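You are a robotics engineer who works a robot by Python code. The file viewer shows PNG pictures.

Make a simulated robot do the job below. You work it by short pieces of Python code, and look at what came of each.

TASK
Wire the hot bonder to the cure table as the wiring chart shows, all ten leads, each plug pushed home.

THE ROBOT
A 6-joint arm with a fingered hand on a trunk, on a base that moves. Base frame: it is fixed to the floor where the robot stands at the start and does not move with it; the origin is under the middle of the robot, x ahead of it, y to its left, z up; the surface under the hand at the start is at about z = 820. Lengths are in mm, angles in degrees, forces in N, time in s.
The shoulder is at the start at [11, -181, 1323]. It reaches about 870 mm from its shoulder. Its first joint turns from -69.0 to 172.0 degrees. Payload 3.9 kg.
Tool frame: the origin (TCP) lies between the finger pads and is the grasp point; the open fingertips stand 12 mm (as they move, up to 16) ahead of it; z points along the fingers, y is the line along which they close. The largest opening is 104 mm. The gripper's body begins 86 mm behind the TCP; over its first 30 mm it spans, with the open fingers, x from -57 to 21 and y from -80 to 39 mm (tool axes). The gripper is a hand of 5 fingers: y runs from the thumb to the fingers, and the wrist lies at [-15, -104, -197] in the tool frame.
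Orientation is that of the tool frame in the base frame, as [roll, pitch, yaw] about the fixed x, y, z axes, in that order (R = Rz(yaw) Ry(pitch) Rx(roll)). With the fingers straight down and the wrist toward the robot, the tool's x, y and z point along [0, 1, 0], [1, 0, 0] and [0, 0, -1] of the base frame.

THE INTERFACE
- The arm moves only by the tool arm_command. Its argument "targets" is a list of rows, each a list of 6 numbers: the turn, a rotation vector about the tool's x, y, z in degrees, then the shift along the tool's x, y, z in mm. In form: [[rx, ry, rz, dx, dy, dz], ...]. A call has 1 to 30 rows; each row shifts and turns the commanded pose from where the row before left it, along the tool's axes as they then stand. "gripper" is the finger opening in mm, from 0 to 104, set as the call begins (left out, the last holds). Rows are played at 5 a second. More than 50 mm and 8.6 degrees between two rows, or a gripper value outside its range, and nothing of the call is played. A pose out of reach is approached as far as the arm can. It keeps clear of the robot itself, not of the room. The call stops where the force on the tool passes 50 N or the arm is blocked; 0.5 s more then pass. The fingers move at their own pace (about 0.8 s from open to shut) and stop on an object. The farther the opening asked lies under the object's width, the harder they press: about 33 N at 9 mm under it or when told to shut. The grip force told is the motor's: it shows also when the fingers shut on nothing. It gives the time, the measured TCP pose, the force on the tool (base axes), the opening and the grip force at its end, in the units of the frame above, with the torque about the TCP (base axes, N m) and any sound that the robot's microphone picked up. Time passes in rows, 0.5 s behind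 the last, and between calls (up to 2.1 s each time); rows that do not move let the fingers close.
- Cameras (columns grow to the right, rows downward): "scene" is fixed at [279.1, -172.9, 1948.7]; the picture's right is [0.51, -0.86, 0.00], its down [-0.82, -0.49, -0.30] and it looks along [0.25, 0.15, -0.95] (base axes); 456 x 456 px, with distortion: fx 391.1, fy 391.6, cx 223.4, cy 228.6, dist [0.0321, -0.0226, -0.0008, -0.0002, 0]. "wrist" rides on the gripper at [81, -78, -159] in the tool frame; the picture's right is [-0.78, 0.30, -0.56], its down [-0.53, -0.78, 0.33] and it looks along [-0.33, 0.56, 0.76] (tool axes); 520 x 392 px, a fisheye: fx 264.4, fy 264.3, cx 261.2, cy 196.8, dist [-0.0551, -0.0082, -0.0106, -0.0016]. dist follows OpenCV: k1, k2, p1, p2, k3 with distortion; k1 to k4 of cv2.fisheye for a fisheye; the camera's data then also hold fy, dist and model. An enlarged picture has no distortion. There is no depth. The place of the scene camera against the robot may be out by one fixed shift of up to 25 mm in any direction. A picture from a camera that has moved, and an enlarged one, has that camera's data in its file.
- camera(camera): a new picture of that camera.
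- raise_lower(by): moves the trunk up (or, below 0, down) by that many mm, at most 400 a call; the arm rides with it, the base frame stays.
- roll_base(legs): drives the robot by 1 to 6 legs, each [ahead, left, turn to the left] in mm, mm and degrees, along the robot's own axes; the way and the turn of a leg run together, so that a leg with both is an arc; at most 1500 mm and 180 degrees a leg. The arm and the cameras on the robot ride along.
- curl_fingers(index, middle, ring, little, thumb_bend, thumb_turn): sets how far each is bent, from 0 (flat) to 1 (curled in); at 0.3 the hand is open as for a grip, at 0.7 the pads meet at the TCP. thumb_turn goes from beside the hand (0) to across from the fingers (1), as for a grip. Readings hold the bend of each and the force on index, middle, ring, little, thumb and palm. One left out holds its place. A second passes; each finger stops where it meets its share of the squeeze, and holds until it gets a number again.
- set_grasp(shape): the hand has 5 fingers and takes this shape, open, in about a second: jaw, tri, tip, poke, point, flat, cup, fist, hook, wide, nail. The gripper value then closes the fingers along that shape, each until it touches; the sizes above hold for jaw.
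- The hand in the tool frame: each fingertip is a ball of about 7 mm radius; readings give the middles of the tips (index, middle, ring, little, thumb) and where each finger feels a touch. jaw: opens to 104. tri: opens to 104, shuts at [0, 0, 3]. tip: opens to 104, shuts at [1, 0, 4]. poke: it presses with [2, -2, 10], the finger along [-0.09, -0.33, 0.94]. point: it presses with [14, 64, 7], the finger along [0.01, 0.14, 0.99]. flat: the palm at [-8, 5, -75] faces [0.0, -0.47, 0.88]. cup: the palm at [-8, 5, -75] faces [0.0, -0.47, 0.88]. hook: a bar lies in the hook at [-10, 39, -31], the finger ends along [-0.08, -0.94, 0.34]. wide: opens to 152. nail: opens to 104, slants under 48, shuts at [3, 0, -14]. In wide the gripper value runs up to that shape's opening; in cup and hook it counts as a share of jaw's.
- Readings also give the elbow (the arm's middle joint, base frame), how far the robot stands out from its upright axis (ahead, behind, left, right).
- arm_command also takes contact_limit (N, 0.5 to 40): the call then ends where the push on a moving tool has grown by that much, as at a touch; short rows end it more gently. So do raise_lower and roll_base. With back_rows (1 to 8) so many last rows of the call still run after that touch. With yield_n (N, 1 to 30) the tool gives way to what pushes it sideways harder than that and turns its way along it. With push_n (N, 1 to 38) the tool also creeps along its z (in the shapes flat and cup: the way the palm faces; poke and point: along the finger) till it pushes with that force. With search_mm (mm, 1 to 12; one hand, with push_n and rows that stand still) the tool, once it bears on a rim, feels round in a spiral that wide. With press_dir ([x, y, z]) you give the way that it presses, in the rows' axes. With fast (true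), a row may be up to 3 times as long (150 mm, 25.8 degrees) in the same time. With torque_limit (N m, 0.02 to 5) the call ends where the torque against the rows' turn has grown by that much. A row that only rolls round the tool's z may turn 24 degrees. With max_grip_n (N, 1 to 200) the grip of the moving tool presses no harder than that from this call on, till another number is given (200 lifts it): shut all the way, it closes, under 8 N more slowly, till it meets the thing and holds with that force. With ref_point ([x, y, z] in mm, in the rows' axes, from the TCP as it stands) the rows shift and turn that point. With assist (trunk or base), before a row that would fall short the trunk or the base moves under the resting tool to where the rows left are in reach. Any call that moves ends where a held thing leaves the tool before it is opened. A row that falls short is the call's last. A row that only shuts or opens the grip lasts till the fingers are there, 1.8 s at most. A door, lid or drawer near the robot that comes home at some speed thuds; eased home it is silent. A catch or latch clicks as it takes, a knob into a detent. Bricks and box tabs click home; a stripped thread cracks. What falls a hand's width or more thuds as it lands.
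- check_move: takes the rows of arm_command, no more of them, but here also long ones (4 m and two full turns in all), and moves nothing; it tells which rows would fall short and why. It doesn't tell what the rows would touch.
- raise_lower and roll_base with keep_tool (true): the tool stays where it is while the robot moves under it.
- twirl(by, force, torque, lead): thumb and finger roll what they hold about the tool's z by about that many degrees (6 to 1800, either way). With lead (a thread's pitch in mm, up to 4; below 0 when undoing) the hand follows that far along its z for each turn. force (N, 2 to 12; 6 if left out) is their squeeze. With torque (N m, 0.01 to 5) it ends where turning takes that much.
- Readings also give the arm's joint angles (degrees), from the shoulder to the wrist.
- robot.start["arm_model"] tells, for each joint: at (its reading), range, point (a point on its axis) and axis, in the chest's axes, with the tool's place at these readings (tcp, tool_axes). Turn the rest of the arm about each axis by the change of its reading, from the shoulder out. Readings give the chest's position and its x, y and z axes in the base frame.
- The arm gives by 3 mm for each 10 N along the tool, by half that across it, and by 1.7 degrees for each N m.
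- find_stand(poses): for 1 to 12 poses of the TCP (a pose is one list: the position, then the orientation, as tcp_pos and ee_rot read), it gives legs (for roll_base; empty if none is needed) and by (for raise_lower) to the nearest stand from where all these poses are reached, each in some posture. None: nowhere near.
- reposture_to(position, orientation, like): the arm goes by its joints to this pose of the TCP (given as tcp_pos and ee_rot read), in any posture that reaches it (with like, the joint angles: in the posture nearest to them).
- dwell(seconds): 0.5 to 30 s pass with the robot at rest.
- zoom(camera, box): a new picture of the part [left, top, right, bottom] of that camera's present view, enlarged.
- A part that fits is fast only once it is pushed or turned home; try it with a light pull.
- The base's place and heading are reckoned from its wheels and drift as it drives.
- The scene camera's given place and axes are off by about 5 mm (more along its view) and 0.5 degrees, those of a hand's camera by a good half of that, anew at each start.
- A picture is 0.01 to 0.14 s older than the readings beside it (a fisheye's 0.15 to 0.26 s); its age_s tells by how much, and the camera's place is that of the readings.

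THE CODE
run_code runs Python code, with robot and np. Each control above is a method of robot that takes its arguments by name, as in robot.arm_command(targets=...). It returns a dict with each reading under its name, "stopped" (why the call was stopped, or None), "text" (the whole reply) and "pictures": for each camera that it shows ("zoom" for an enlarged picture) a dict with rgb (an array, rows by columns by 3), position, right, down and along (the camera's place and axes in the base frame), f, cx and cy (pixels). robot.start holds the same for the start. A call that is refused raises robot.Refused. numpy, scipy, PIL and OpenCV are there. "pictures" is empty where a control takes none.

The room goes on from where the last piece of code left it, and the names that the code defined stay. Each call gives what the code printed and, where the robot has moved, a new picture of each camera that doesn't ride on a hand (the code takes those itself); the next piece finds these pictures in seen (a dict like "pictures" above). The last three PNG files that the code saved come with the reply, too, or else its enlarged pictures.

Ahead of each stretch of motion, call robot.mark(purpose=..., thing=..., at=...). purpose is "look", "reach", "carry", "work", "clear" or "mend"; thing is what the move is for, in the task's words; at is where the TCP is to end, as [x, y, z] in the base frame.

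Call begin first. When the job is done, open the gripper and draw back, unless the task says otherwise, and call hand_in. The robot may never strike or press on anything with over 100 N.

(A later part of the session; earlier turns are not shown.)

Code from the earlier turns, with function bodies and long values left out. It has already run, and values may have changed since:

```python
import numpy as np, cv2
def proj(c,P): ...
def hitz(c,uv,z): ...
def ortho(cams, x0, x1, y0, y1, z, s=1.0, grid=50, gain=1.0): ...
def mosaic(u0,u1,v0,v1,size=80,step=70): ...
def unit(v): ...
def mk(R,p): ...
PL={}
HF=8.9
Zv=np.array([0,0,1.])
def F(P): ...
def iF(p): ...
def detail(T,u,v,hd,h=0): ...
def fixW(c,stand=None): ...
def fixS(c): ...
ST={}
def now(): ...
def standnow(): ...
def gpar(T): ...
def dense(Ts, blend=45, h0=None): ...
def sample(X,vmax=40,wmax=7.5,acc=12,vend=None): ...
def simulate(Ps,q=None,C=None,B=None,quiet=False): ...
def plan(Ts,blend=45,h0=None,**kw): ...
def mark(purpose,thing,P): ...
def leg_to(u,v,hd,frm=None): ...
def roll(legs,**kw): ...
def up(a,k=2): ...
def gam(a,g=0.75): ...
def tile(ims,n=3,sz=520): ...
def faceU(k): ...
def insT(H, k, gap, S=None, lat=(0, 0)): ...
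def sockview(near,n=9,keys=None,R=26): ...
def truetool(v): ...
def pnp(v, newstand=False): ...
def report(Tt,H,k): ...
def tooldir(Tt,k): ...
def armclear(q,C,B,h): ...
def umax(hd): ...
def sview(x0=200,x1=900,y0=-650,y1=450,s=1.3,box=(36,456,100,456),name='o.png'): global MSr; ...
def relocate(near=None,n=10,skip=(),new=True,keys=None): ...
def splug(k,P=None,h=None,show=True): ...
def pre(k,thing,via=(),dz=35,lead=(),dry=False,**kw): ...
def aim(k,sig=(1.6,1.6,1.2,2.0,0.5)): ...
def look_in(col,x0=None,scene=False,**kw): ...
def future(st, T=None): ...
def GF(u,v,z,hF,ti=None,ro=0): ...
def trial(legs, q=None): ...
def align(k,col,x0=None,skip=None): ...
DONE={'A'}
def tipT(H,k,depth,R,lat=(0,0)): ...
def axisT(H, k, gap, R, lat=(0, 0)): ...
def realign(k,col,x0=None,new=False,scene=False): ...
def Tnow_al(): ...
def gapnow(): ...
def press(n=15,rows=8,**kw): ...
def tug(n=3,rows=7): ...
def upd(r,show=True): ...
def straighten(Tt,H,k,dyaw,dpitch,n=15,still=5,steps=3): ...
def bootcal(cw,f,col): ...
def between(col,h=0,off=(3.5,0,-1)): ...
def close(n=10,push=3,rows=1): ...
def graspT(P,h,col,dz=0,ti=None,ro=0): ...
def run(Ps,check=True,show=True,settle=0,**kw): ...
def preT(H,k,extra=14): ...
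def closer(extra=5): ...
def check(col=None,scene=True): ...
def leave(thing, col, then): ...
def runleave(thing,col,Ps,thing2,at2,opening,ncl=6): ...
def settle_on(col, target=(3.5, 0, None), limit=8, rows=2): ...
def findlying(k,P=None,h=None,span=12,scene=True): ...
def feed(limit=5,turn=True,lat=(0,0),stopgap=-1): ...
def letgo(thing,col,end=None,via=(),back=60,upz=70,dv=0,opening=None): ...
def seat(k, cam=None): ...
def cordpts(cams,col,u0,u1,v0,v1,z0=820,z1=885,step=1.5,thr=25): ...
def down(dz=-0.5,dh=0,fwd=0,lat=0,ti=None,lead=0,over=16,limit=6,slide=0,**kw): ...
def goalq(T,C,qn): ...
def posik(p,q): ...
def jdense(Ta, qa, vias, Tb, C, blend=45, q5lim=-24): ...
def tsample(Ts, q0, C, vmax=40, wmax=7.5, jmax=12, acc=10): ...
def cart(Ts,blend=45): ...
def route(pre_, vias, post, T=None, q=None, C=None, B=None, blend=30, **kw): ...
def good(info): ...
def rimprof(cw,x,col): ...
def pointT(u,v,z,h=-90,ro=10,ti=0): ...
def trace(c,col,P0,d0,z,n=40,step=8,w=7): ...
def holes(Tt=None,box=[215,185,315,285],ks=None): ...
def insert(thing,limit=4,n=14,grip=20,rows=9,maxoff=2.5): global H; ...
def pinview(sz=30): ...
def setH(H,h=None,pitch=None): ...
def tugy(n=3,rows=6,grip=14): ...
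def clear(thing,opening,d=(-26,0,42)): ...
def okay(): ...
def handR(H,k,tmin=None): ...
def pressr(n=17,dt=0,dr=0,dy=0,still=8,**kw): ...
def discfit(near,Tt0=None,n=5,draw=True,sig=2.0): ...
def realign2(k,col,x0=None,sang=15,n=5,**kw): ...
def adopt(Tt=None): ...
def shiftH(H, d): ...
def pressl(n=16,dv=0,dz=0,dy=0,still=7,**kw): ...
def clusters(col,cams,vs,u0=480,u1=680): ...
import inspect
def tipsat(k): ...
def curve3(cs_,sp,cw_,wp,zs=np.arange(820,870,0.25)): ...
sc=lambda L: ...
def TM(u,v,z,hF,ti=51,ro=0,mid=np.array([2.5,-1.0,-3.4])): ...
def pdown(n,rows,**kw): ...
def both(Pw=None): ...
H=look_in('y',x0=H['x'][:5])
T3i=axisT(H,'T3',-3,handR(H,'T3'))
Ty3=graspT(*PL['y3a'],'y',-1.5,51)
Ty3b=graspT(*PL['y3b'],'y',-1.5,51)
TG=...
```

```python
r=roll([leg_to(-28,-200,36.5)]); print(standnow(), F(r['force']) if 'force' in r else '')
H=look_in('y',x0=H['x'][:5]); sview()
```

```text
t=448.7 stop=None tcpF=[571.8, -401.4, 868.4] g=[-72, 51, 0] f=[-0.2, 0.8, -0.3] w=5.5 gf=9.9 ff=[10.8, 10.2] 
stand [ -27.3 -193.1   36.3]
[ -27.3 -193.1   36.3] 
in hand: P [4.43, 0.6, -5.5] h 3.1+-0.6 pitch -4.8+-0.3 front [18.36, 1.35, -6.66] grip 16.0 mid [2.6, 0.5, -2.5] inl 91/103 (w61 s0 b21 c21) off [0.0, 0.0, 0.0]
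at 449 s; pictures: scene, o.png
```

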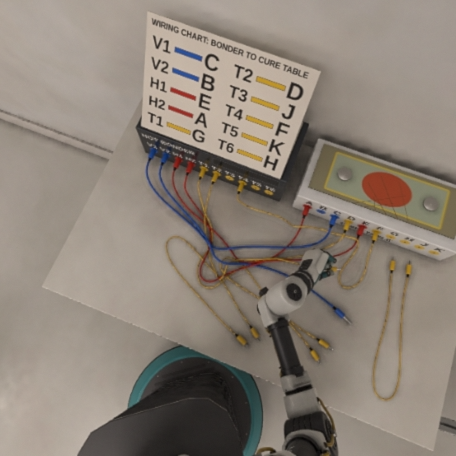

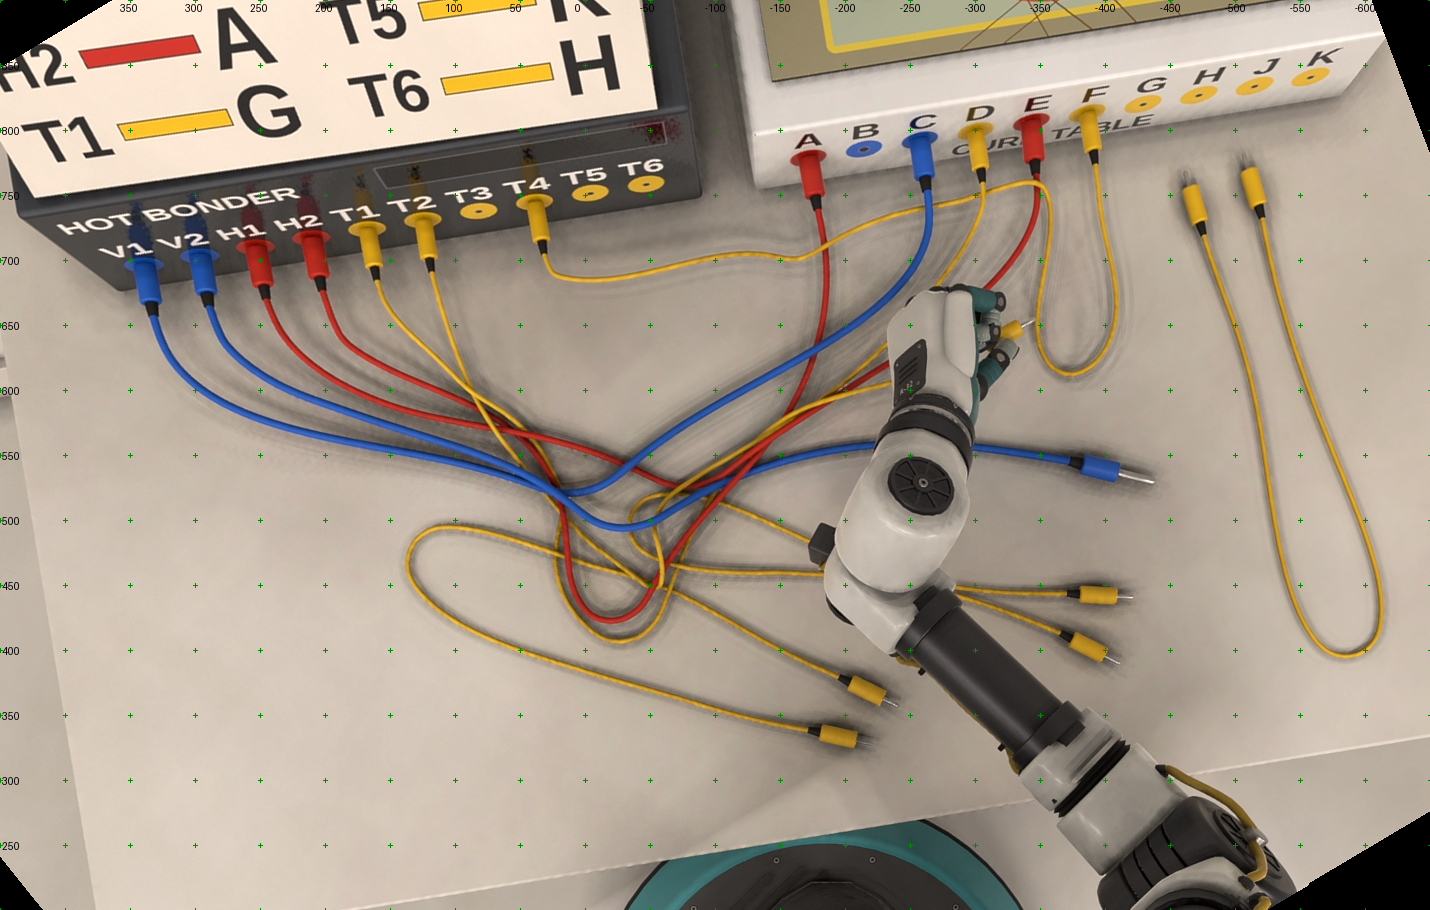

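```python
def tangle(x0=380,x1=640,y0=-200,y1=120,s=4.5,name='a.png'):
    c=fixS(robot.camera(camera='scene')['pictures']['scene']); q=proj(c,np.array([[x,y,827] for x in (x0,x1) for y in (y0,y1)],float)); a=q.min(0)-6; b=q.max(0)+6
    M=mosaic(max(0,int(a[0])),min(456,int(b[0])),max(0,int(a[1])),min(456,int(b[1])),size=76,step=62); ortho([fixS(c) for c in M],x0,x1,y0,y1,827,s=s,gain=1.3,grid=100).save(name)
tangle()
```

```text
at 449 s; pictures: a.png
```

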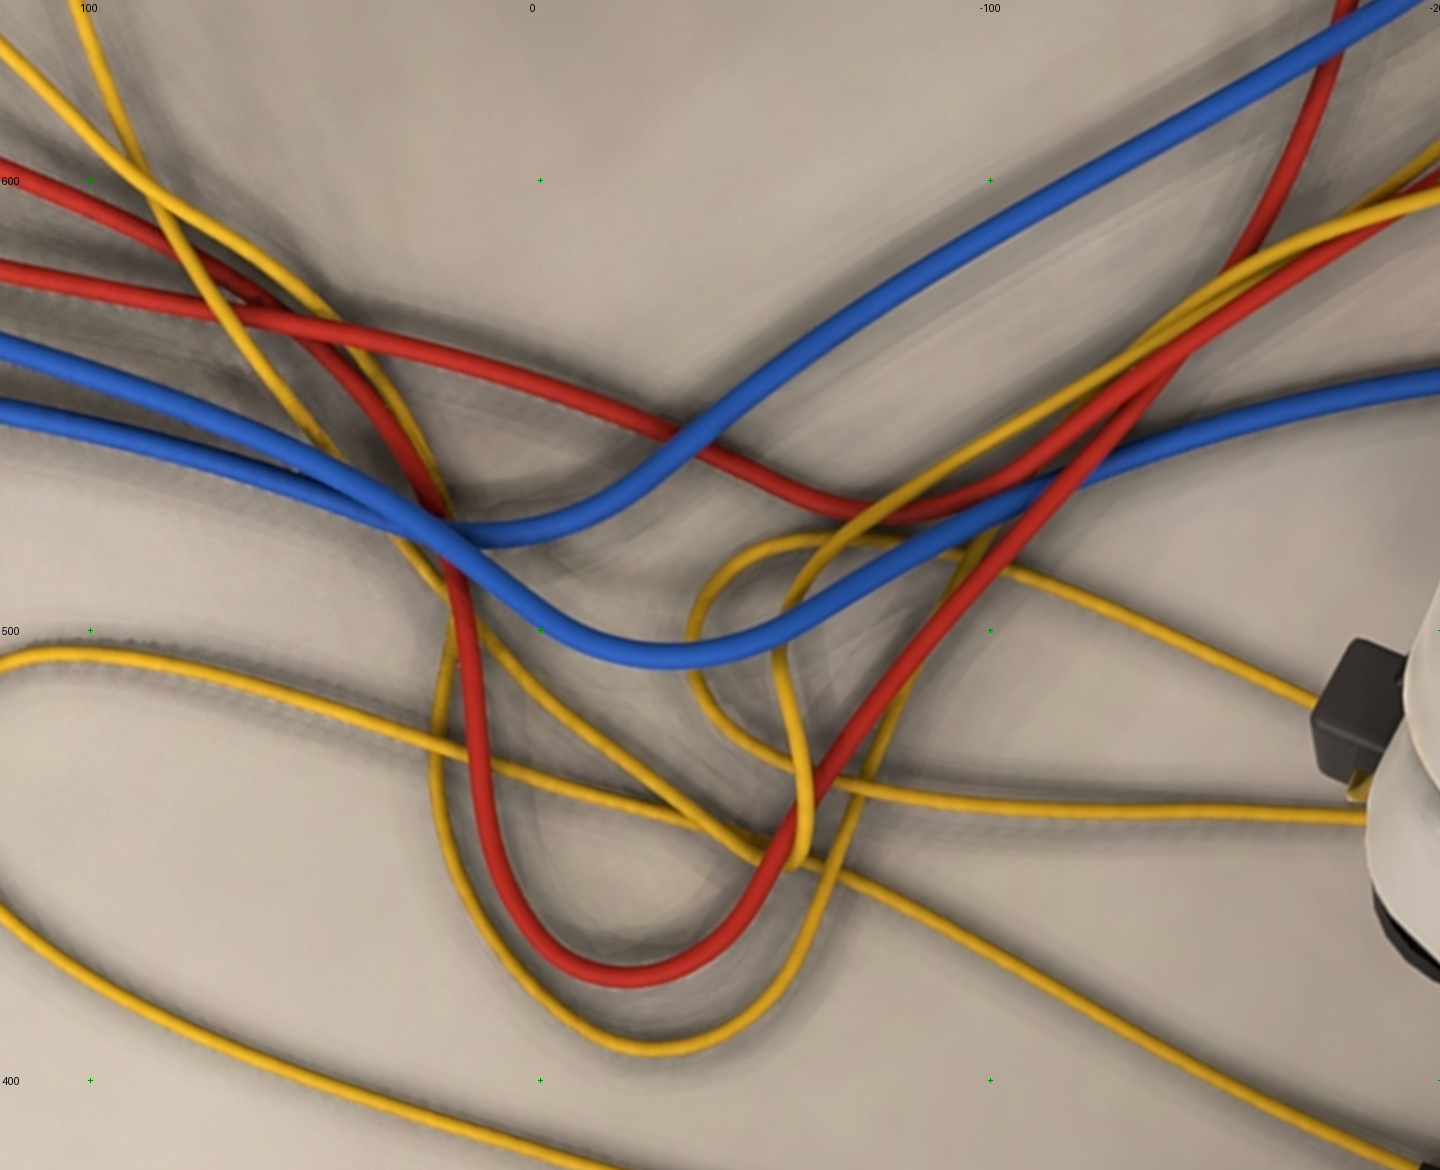

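```python
r=roll([leg_to(-26.5,-330,35)],contact_limit=6)
Tt=relocate(skip=DONE); print(standnow()); H=look_in('y',x0=H['x'][:5]); sview()
```

```text
t=453.1 stop=stopped in leg 1: the held thing left the tool; the commanded pose is now t tcpF=[568.5, -541.4, 870.0] g=[-73, 51, 0] f=[0.1, 0.2, -0.9] w=0.1 gf=7.7 ff=[0.1, 0.1] 
stand [ -27.6 -321.6   35.6]
pnp e [-0.11, -0.02, 0.03, 0.0, -0.0, -0.01] drift change [0.95, -3.96, 0.14] worst 0.3 n 2
G:(0.0,0.2) r13.6 n90; H:(-0.0,0.0) r13.6 n53; 
pnp e [-0.07, -0.01, 0.02, 0.0, -0.0, -0.01] drift change [-0.68, -2.16, 0.17] worst 0.2 n 2
[ -28.3 -327.7   35.9]
in hand: P [4.84, 0.11, -3.15] h -0.9+-3.5 pitch 1.8+-4.7 front [18.83, -0.09, -2.71] grip 17.0 mid [1.8, 0.1, -2.9] inl 20/20 (w0 s0 b0 c20) off [-0.0, 0.0, -0.0]
at 453 s; pictures: scene, o.png
```

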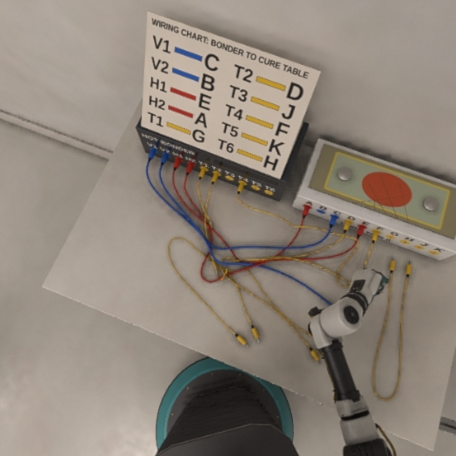

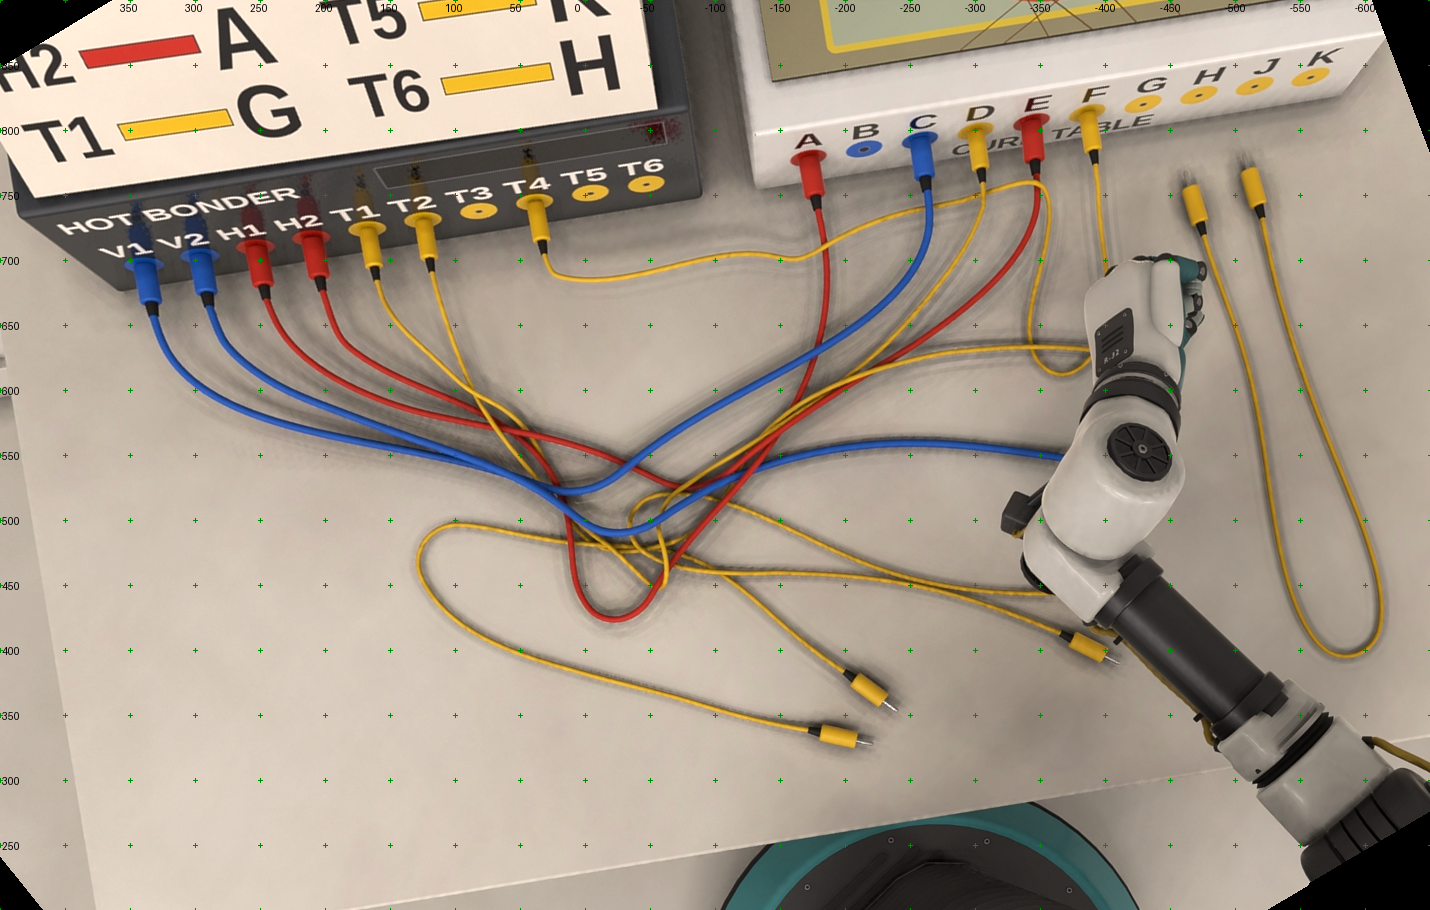

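```python
c=robot.camera(camera='wrist')['pictures']['wrist']; up(gam(c['rgb'])).save('w.png'); tangle()
```

```text
at 453 s; pictures: w.png, a.png
```

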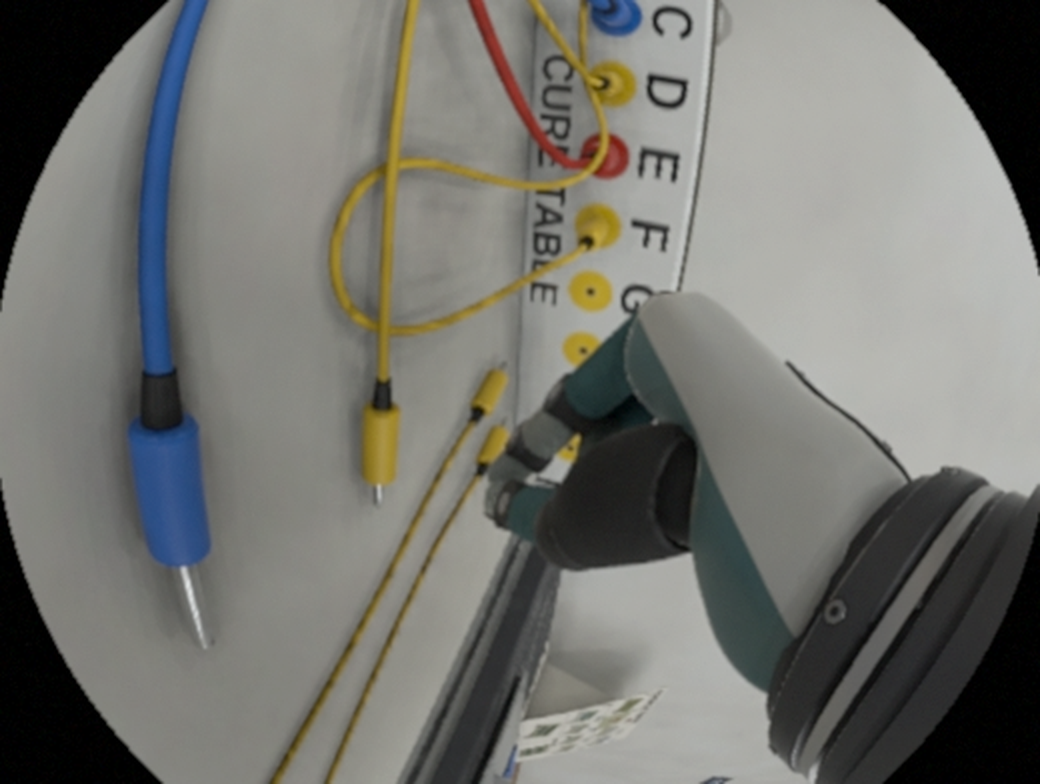

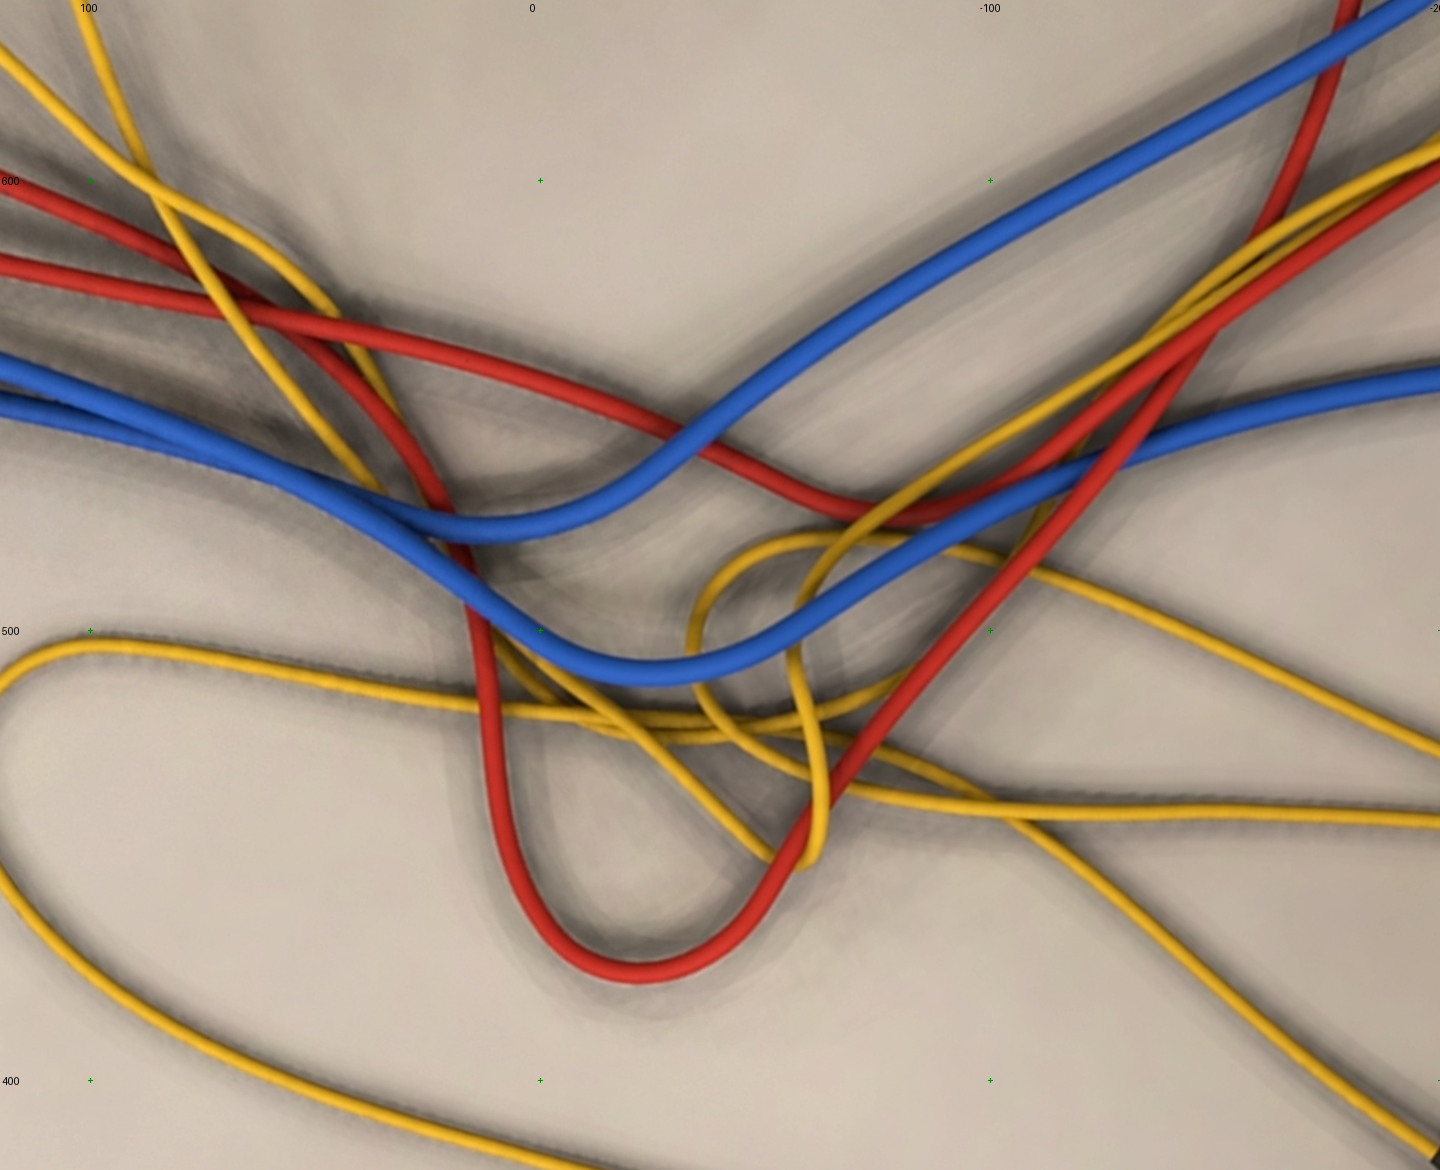

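```python
cw=fixW(c); a=hitz(cw,np.array([381/2,412/2]),826.6); b=hitz(cw,np.array([379/2,478/2]),826.6); print(F(a),F(b))
h0=np.degrees(np.arctan2(*(b-a)[1::-1])); PL['y4b']=((a+b)/2,h0)
im=findlying('y4b',span=4); im.save('a.png'); f_=ST['aim'][1]; PL['y4b']=(f_['P'],f_['h'])
for dh in (0,10,20):
  for ti in (51,45):
    print(dh,ti,detail(graspT(f_['P'],f_['h']+dh,'y',-1.5,ti),*standnow()))
```

```text
[ 556.7 -514.1  826.6] [ 548.7 -538.   826.6]
y4b F [ 554.4 -526.4  825.8] hF -108.2 109 109 [0.7 0.6 0.5 0.9]
0 51 m 1 q [15, 13, 59, -47, -85, 41] col 39 tb 16 bx 130
0 45 m 9 q [12, 14, 65, -41, -84, 41] col 45 tb 32 bx 133
10 51 m 0 q [8, 13, 67, -48, -79, 35] col 39 tb 15 bx 146
10 45 m 8 q [6, 15, 73, -41, -78, 36] col 46 tb 32 bx 147
20 51 m -0 q [2, 14, 74, -48, -72, 30] col 42 tb 15 bx 160
20 45 m 8 q [0, 16, 79, -40, -71, 31] col 51 tb 32 bx 160
at 453 s; pictures: a.png
```

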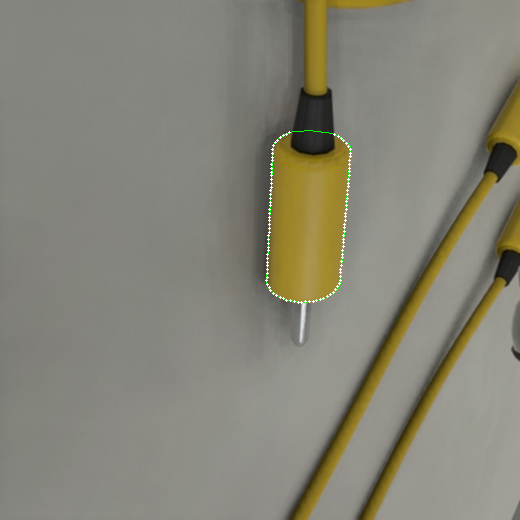

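```python
k_,f_,Tt_,c_=ST['aim']; f_=dict(f_); cam=fixW(c_)['position']; e=unit(f_['P']-cam); f_['P']=f_['P']+e*(826.6-f_['P'][2])/e[2]; print(F(f_['P'])); ST['aim']=(k_,f_,Tt_,c_)
mark('mend','dropped yellow plug for socket G',graspT(f_['P'],f_['h'],'y',-1.5,50)[:3,3])
im=down(ti=50,dz=-1.5,over=20,gripper=23); okay(); both()
```

```text
[ 553.4 -525.3  826.6]
t=455.9 stop=None tcpF=[555.9, -517.5, 829.5] g=[-108, 50, 0] f=[-0.5, -0.0, 5.3] w=23.3 gf=0.1 ff=[4.1, 1.6] 
plug from between the tips [3.6, -2.2, -0.1] h -1.8 inl 63 76 tips [[-3.4, 20.7, -0.6], [-3.9, -16.4, 0.9]] [[3.0, 19.2, 12.1], None, None, None, [1.6, -21.9, 11.8]]
ok True
okay True [ 3.6 -2.2 -0.1]
at 456 s; pictures: scene, a.png
```

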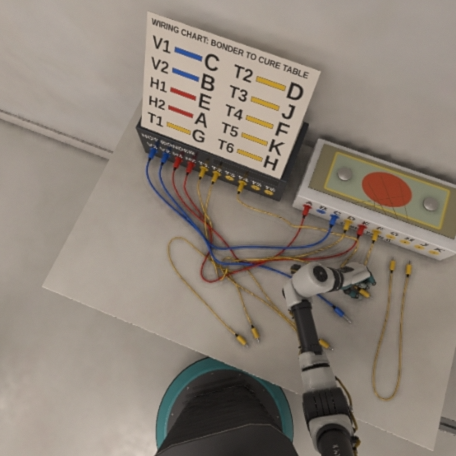

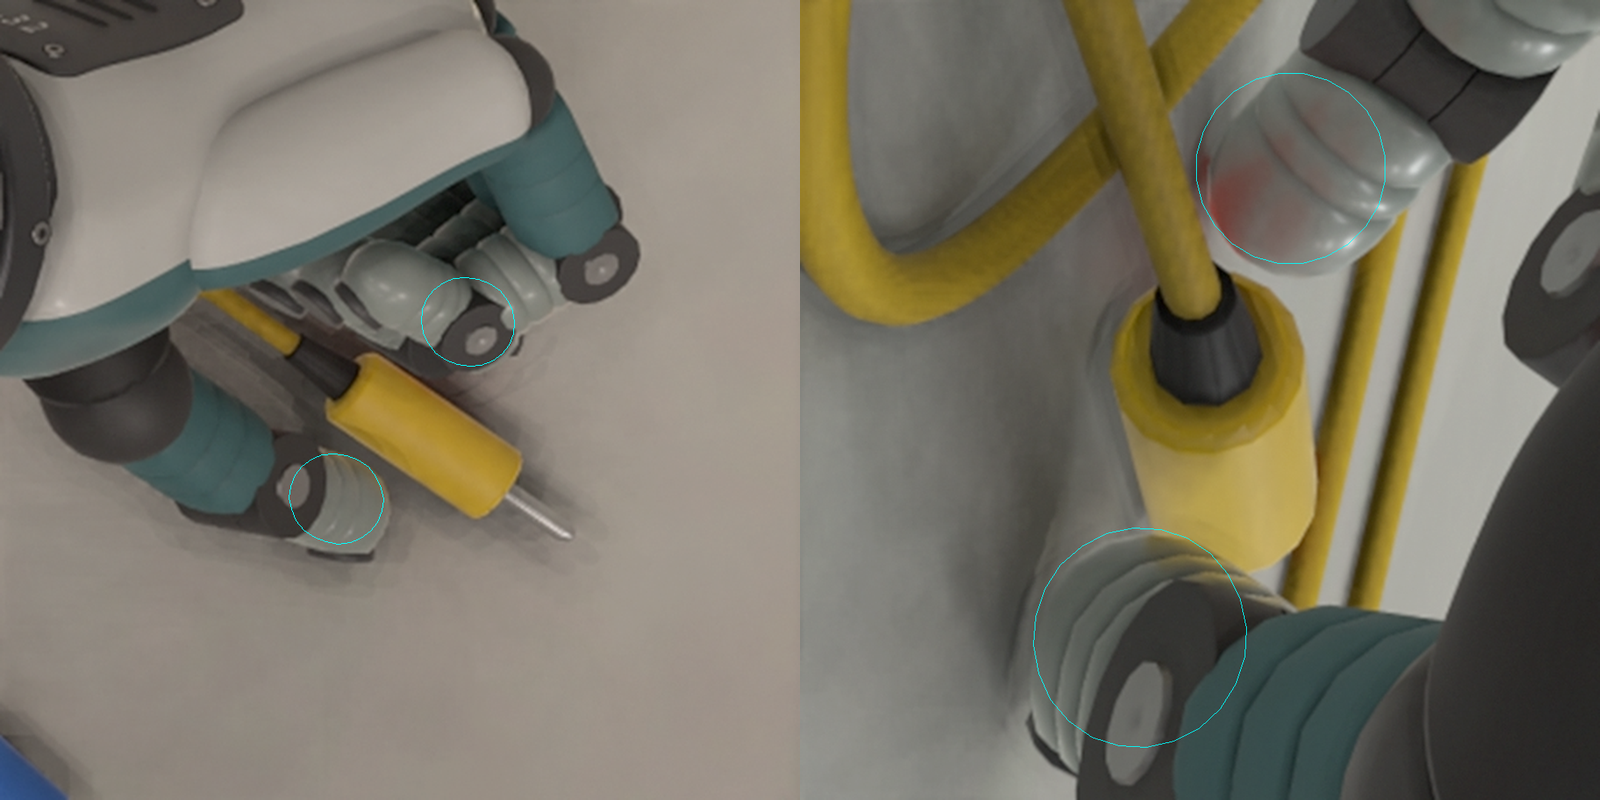

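```python
r=close(11,4,3); H=look_in('y'); both()
```

```text
t=457.1 stop=None tcpF=[556.0, -516.0, 830.2] g=[-108, 50, 1] f=[1.0, -1.3, 4.1] w=8.8 gf=10.9 ff=[6.4, 2.7] [('mean force', [0.7, -0.7, 4.8])]
in hand: P [5.67, -0.24, -3.79] h 4.5+-0.5 pitch -4.8+-0.4 front [19.58, 0.86, -4.96] grip 17.5 mid [2.3, -0.2, -2.6] inl 86/100 (w58 s0 b21 c21) off [0.0, 0.0, 0.0]
at 457 s; pictures: scene, a.png
```

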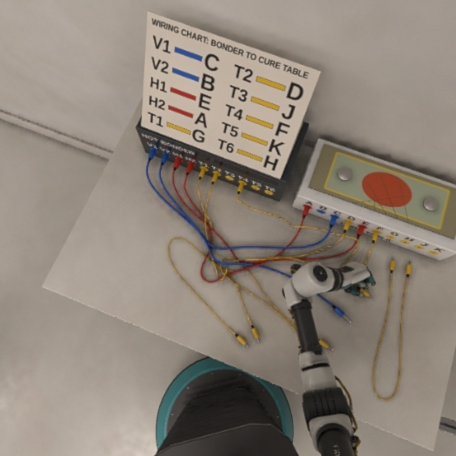

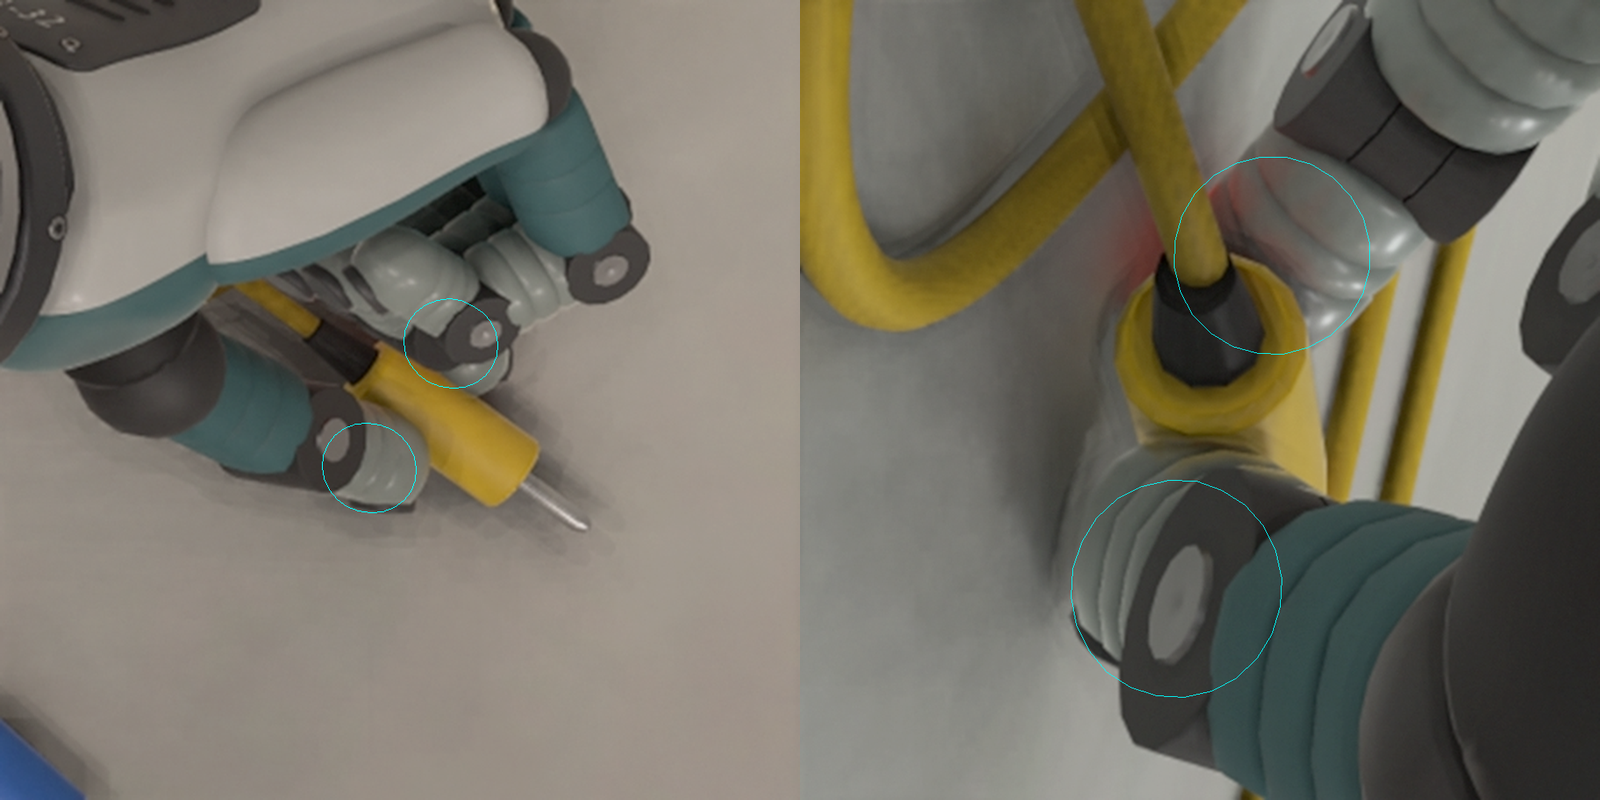

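```python
Tn=now(); mark('carry','yellow lead plug to socket G',iF([682,-539,870]))
r=run([mk(Tn[:3,:3],Tn[:3,3]+d*Zv) for d in (3,7,12)],max_grip_n=13)
Ps,info=plan([GF(566,-545,847,-95,50),GF(585,-590,850,-82,50)],vmax=10,acc=6)
r=run(Ps,contact_limit=3.5,settle=0); H=look_in('y',x0=H['x'][:5]); both(); tangle(name='b.png')
```

```text
t=459.1 stop=None tcpF=[554.2, -517.7, 840.7] g=[-108, 50, 0] f=[0.6, 0.2, -0.6] w=8.9 gf=6.3 ff=[5.6, 5.5] 
sim n=9 err 0.0 dq 4 col 40 tb 32 bx 135 |q5| 66 jm [62, 36, 62, 117, 28, 134] end [-4, 27, 81, -34, -66, 27]
t=462.8 stop=None tcpF=[584.9, -590.5, 850.7] g=[-82, 50, 0] f=[0.1, 0.4, -0.4] w=9.0 gf=6.2 ff=[5.7, 5.6] 
in hand: P [4.76, -1.06, -3.52] h 1.5+-0.5 pitch -4.0+-0.3 front [18.72, -0.7, -4.51] grip 16.4 mid [2.4, -0.7, -2.5] inl 99/105 (w63 s0 b21 c21) off [0.0, -0.0, 0.0]
at 463 s; pictures: scene, a.png, b.png
```

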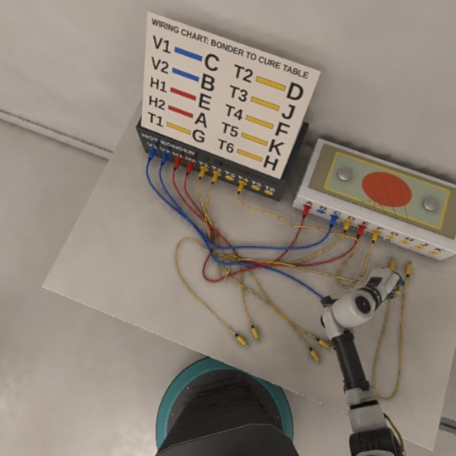

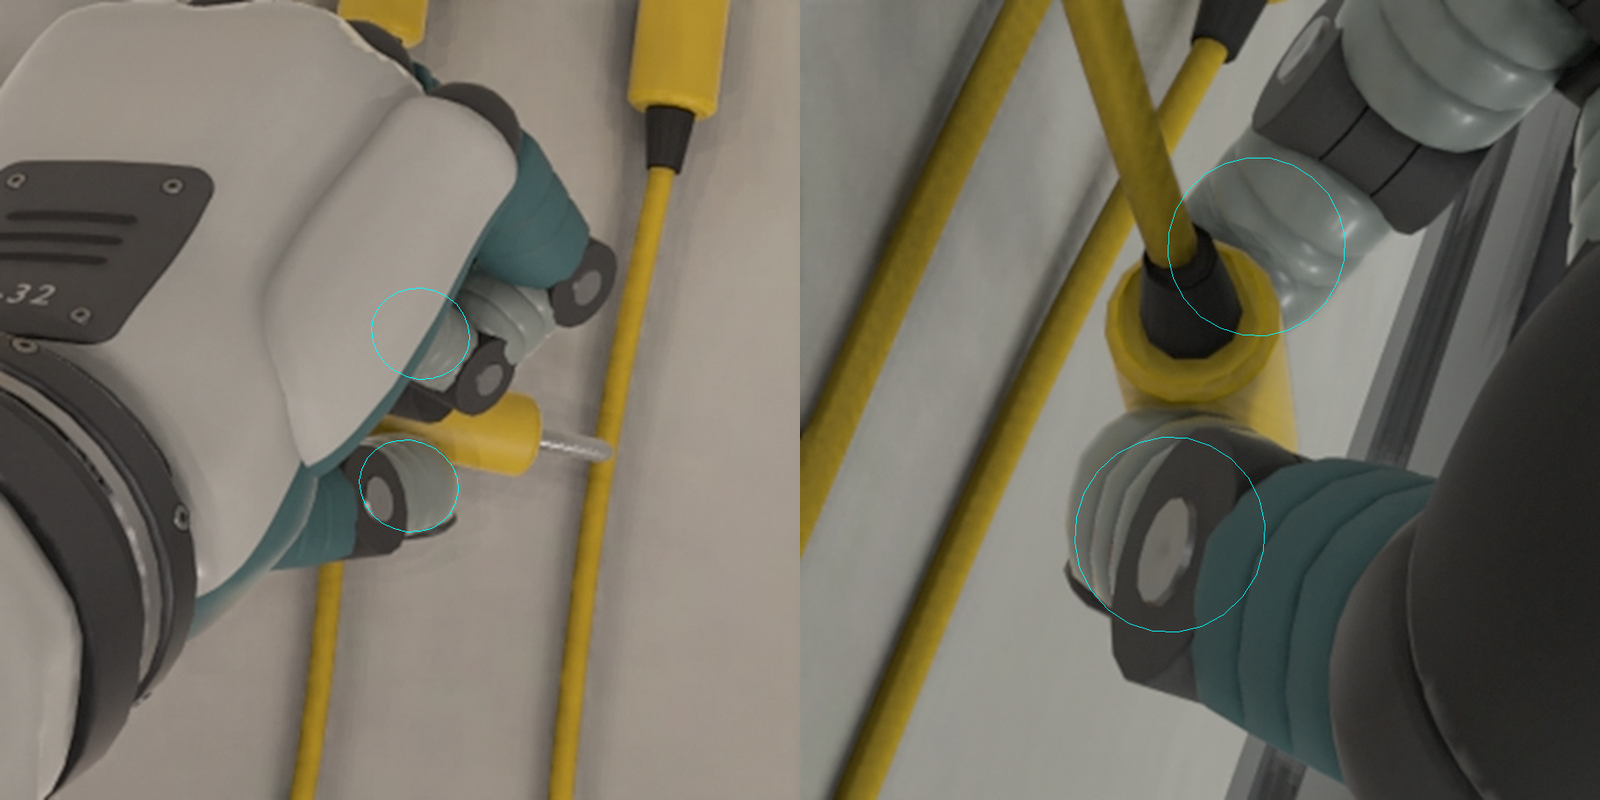

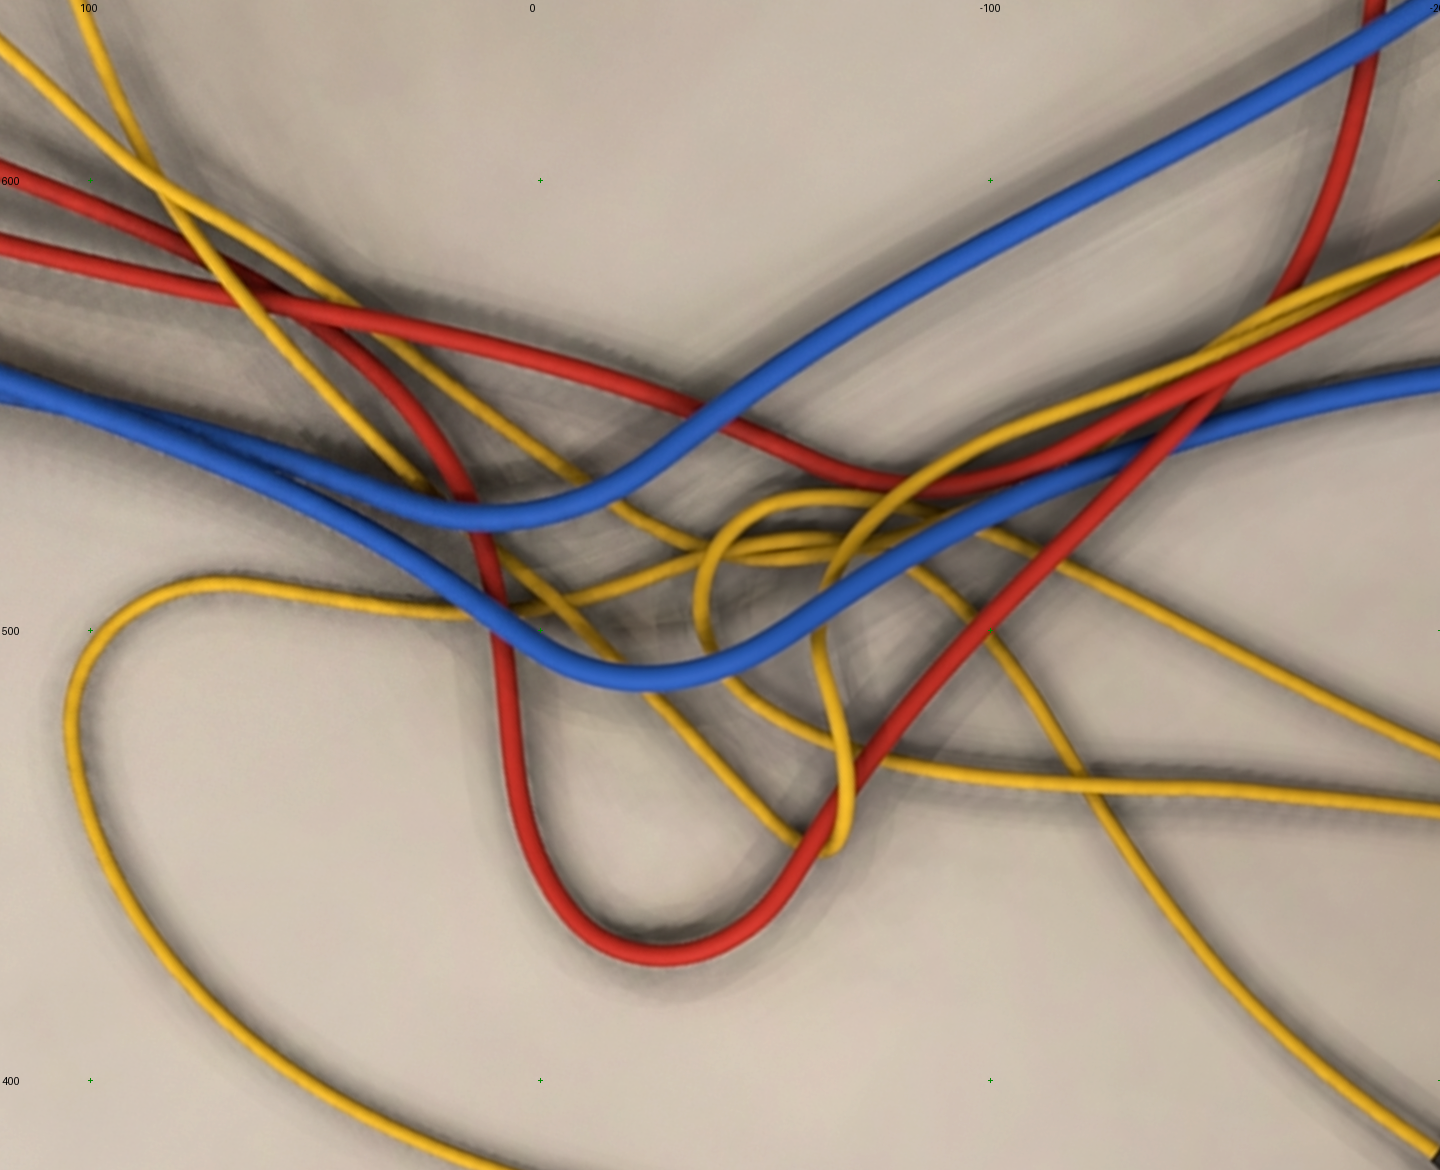

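```python
ST['roll']=0; Tp=preT(H,'G',12)
Ps,info=plan([GF(618,-572,872,-54,50),GF(655,-549,880,-18,50),Tp],blend=30,vmax=22,acc=7); assert good(info)
r=run(Ps,settle=2)
H=realign2('G','y',x0=H['x'][:5])
tile([H['im'][0],pinview(),holes()],3,620).save('a.png')
```

```text
sim n=14 err 0.0 dq 34 col 96 tb 42 bx 76 |q5| 13 jm [48, 49, 55, 59, 48, 53] end [-6, 56, 75, 105, -25, -119]
Traceback (most recent call last):
  File "code255", line 2, in <module>
    Ps,info=plan([GF(618,-572,872,-54,50),GF(655,-549,880,-18,50),Tp],blend=30,vmax=22,acc=7); assert good(info)
                                                                                                      ~~~~^^^^^^
AssertionError
at 463 s; pictures: none, as the robot has not moved
```

```python
import itertools,io,contextlib
def bestpath(mkTs,opts,blend=30,vmax=22,acc=7,T=None,top=4):
    out=[]
    for o in opts:
        Ts=mkTs(*o); Ps=sample(dense([now() if T is None else T]+Ts,blend=blend),vmax=vmax,acc=acc); info=simulate(Ps,quiet=True)
        out.append((info['dq']+(1000 if info['err']>0.5 else 0)+max(0,15-info['tb'])*5+max(0,20-info['bx'])*5+max(0,15-info['col'])*5,o,Ps,info))
    out.sort(key=lambda x:x[0])
    for s,o,Ps,i in out[:top]: print(o,'n',len(Ps),'dq %.0f q5 %.0f tb %.0f bx %.0f col %.0f'%(i['dq'],i['q5'],i['tb'],i['bx'],i['col']),i['jm'].round())
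    return out
def mkTs(ti,ro,ro2):
    ST['roll']=ro2
    return [GF(618,-572,872,-54,ti,ro*0.8),GF(655,-549,880,-18,(ti+50)/2,ro),preT(H,'G',12)]
out=bestpath(mkTs,itertools.product((36,43,50),(-20,-10,0,10),(0,-10)),top=10)
```

```text
(36, -20, -10) n 16 dq 13 q5 26 tb 44 bx 77 col 96 [58. 49. 53. 91. 48. 75.]
(43, -20, -10) n 15 dq 14 q5 26 tb 44 bx 77 col 96 [57. 49. 53. 91. 48. 75.]
(50, -20, -10) n 15 dq 15 q5 26 tb 44 bx 77 col 96 [56. 49. 53. 91. 48. 75.]
(36, -10, -10) n 15 dq 16 q5 26 tb 44 bx 77 col 96 [53. 49. 51. 91. 48. 75.]
(43, -10, -10) n 14 dq 18 q5 25 tb 44 bx 77 col 96 [52. 49. 52. 91. 48. 75.]
(50, -10, -10) n 14 dq 19 q5 24 tb 44 bx 77 col 96 [51. 49. 53. 91. 48. 75.]
(36, 0, -10) n 15 dq 20 q5 20 tb 44 bx 77 col 96 [48. 49. 51. 91. 48. 75.]
(36, -20, 0) n 16 dq 21 q5 22 tb 44 bx 76 col 96 [56. 49. 53. 59. 48. 53.]
(36, -10, 0) n 15 dq 22 q5 21 tb 44 bx 76 col 96 [53. 49. 51. 59. 48. 53.]
(43, 0, -10) n 15 dq 22 q5 17 tb 44 bx 77 col 96 [48. 49. 53. 91. 48. 75.]
at 463 s; pictures: none, as the robot has not moved
```

```python
ST['roll']=-10; Ps=[o for o in out if o[1]==(43,-10,-10)][0][2]
r=run(Ps,settle=2)
H=realign2('G','y',x0=H['x'][:5])
tile([H['im'][0],pinview(),holes()],3,620).save('a.png')
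```

```text
t=466.1 stop=None tcpF=[684.6, -537.3, 866.5] g=[0, 51, -10] f=[-0.3, 0.0, 0.1] w=7.6 gf=5.8 ff=[5.6, 5.5] [('mean force', [-0.2, 0.2, -0.8])]
discfit [('G', 15), ('F', 32), ('H', 72), ('J', 72)] inl 179 191 x [-0.64, 0.26, -0.81, -0.1, -0.07, 0.08] tcp shift [-0.4, -1.29, -0.35]
in hand: P [5.91, -0.21, -4.33] h -2.3+-0.4 pitch -6.4+-0.3 front [19.81, -0.76, -5.89] grip 17.9 mid [2.2, 0.4, -3.0] inl 97/98 (w56 s0 b21 c21) off [0.0, 0.0, 0.0]
G shoulder [-22.2, -1.17, -2.1] tip [-10.22, -1.79, -2.49] yaw -3.0 pitch -1.8
at 466 s; pictures: scene, a.png
```

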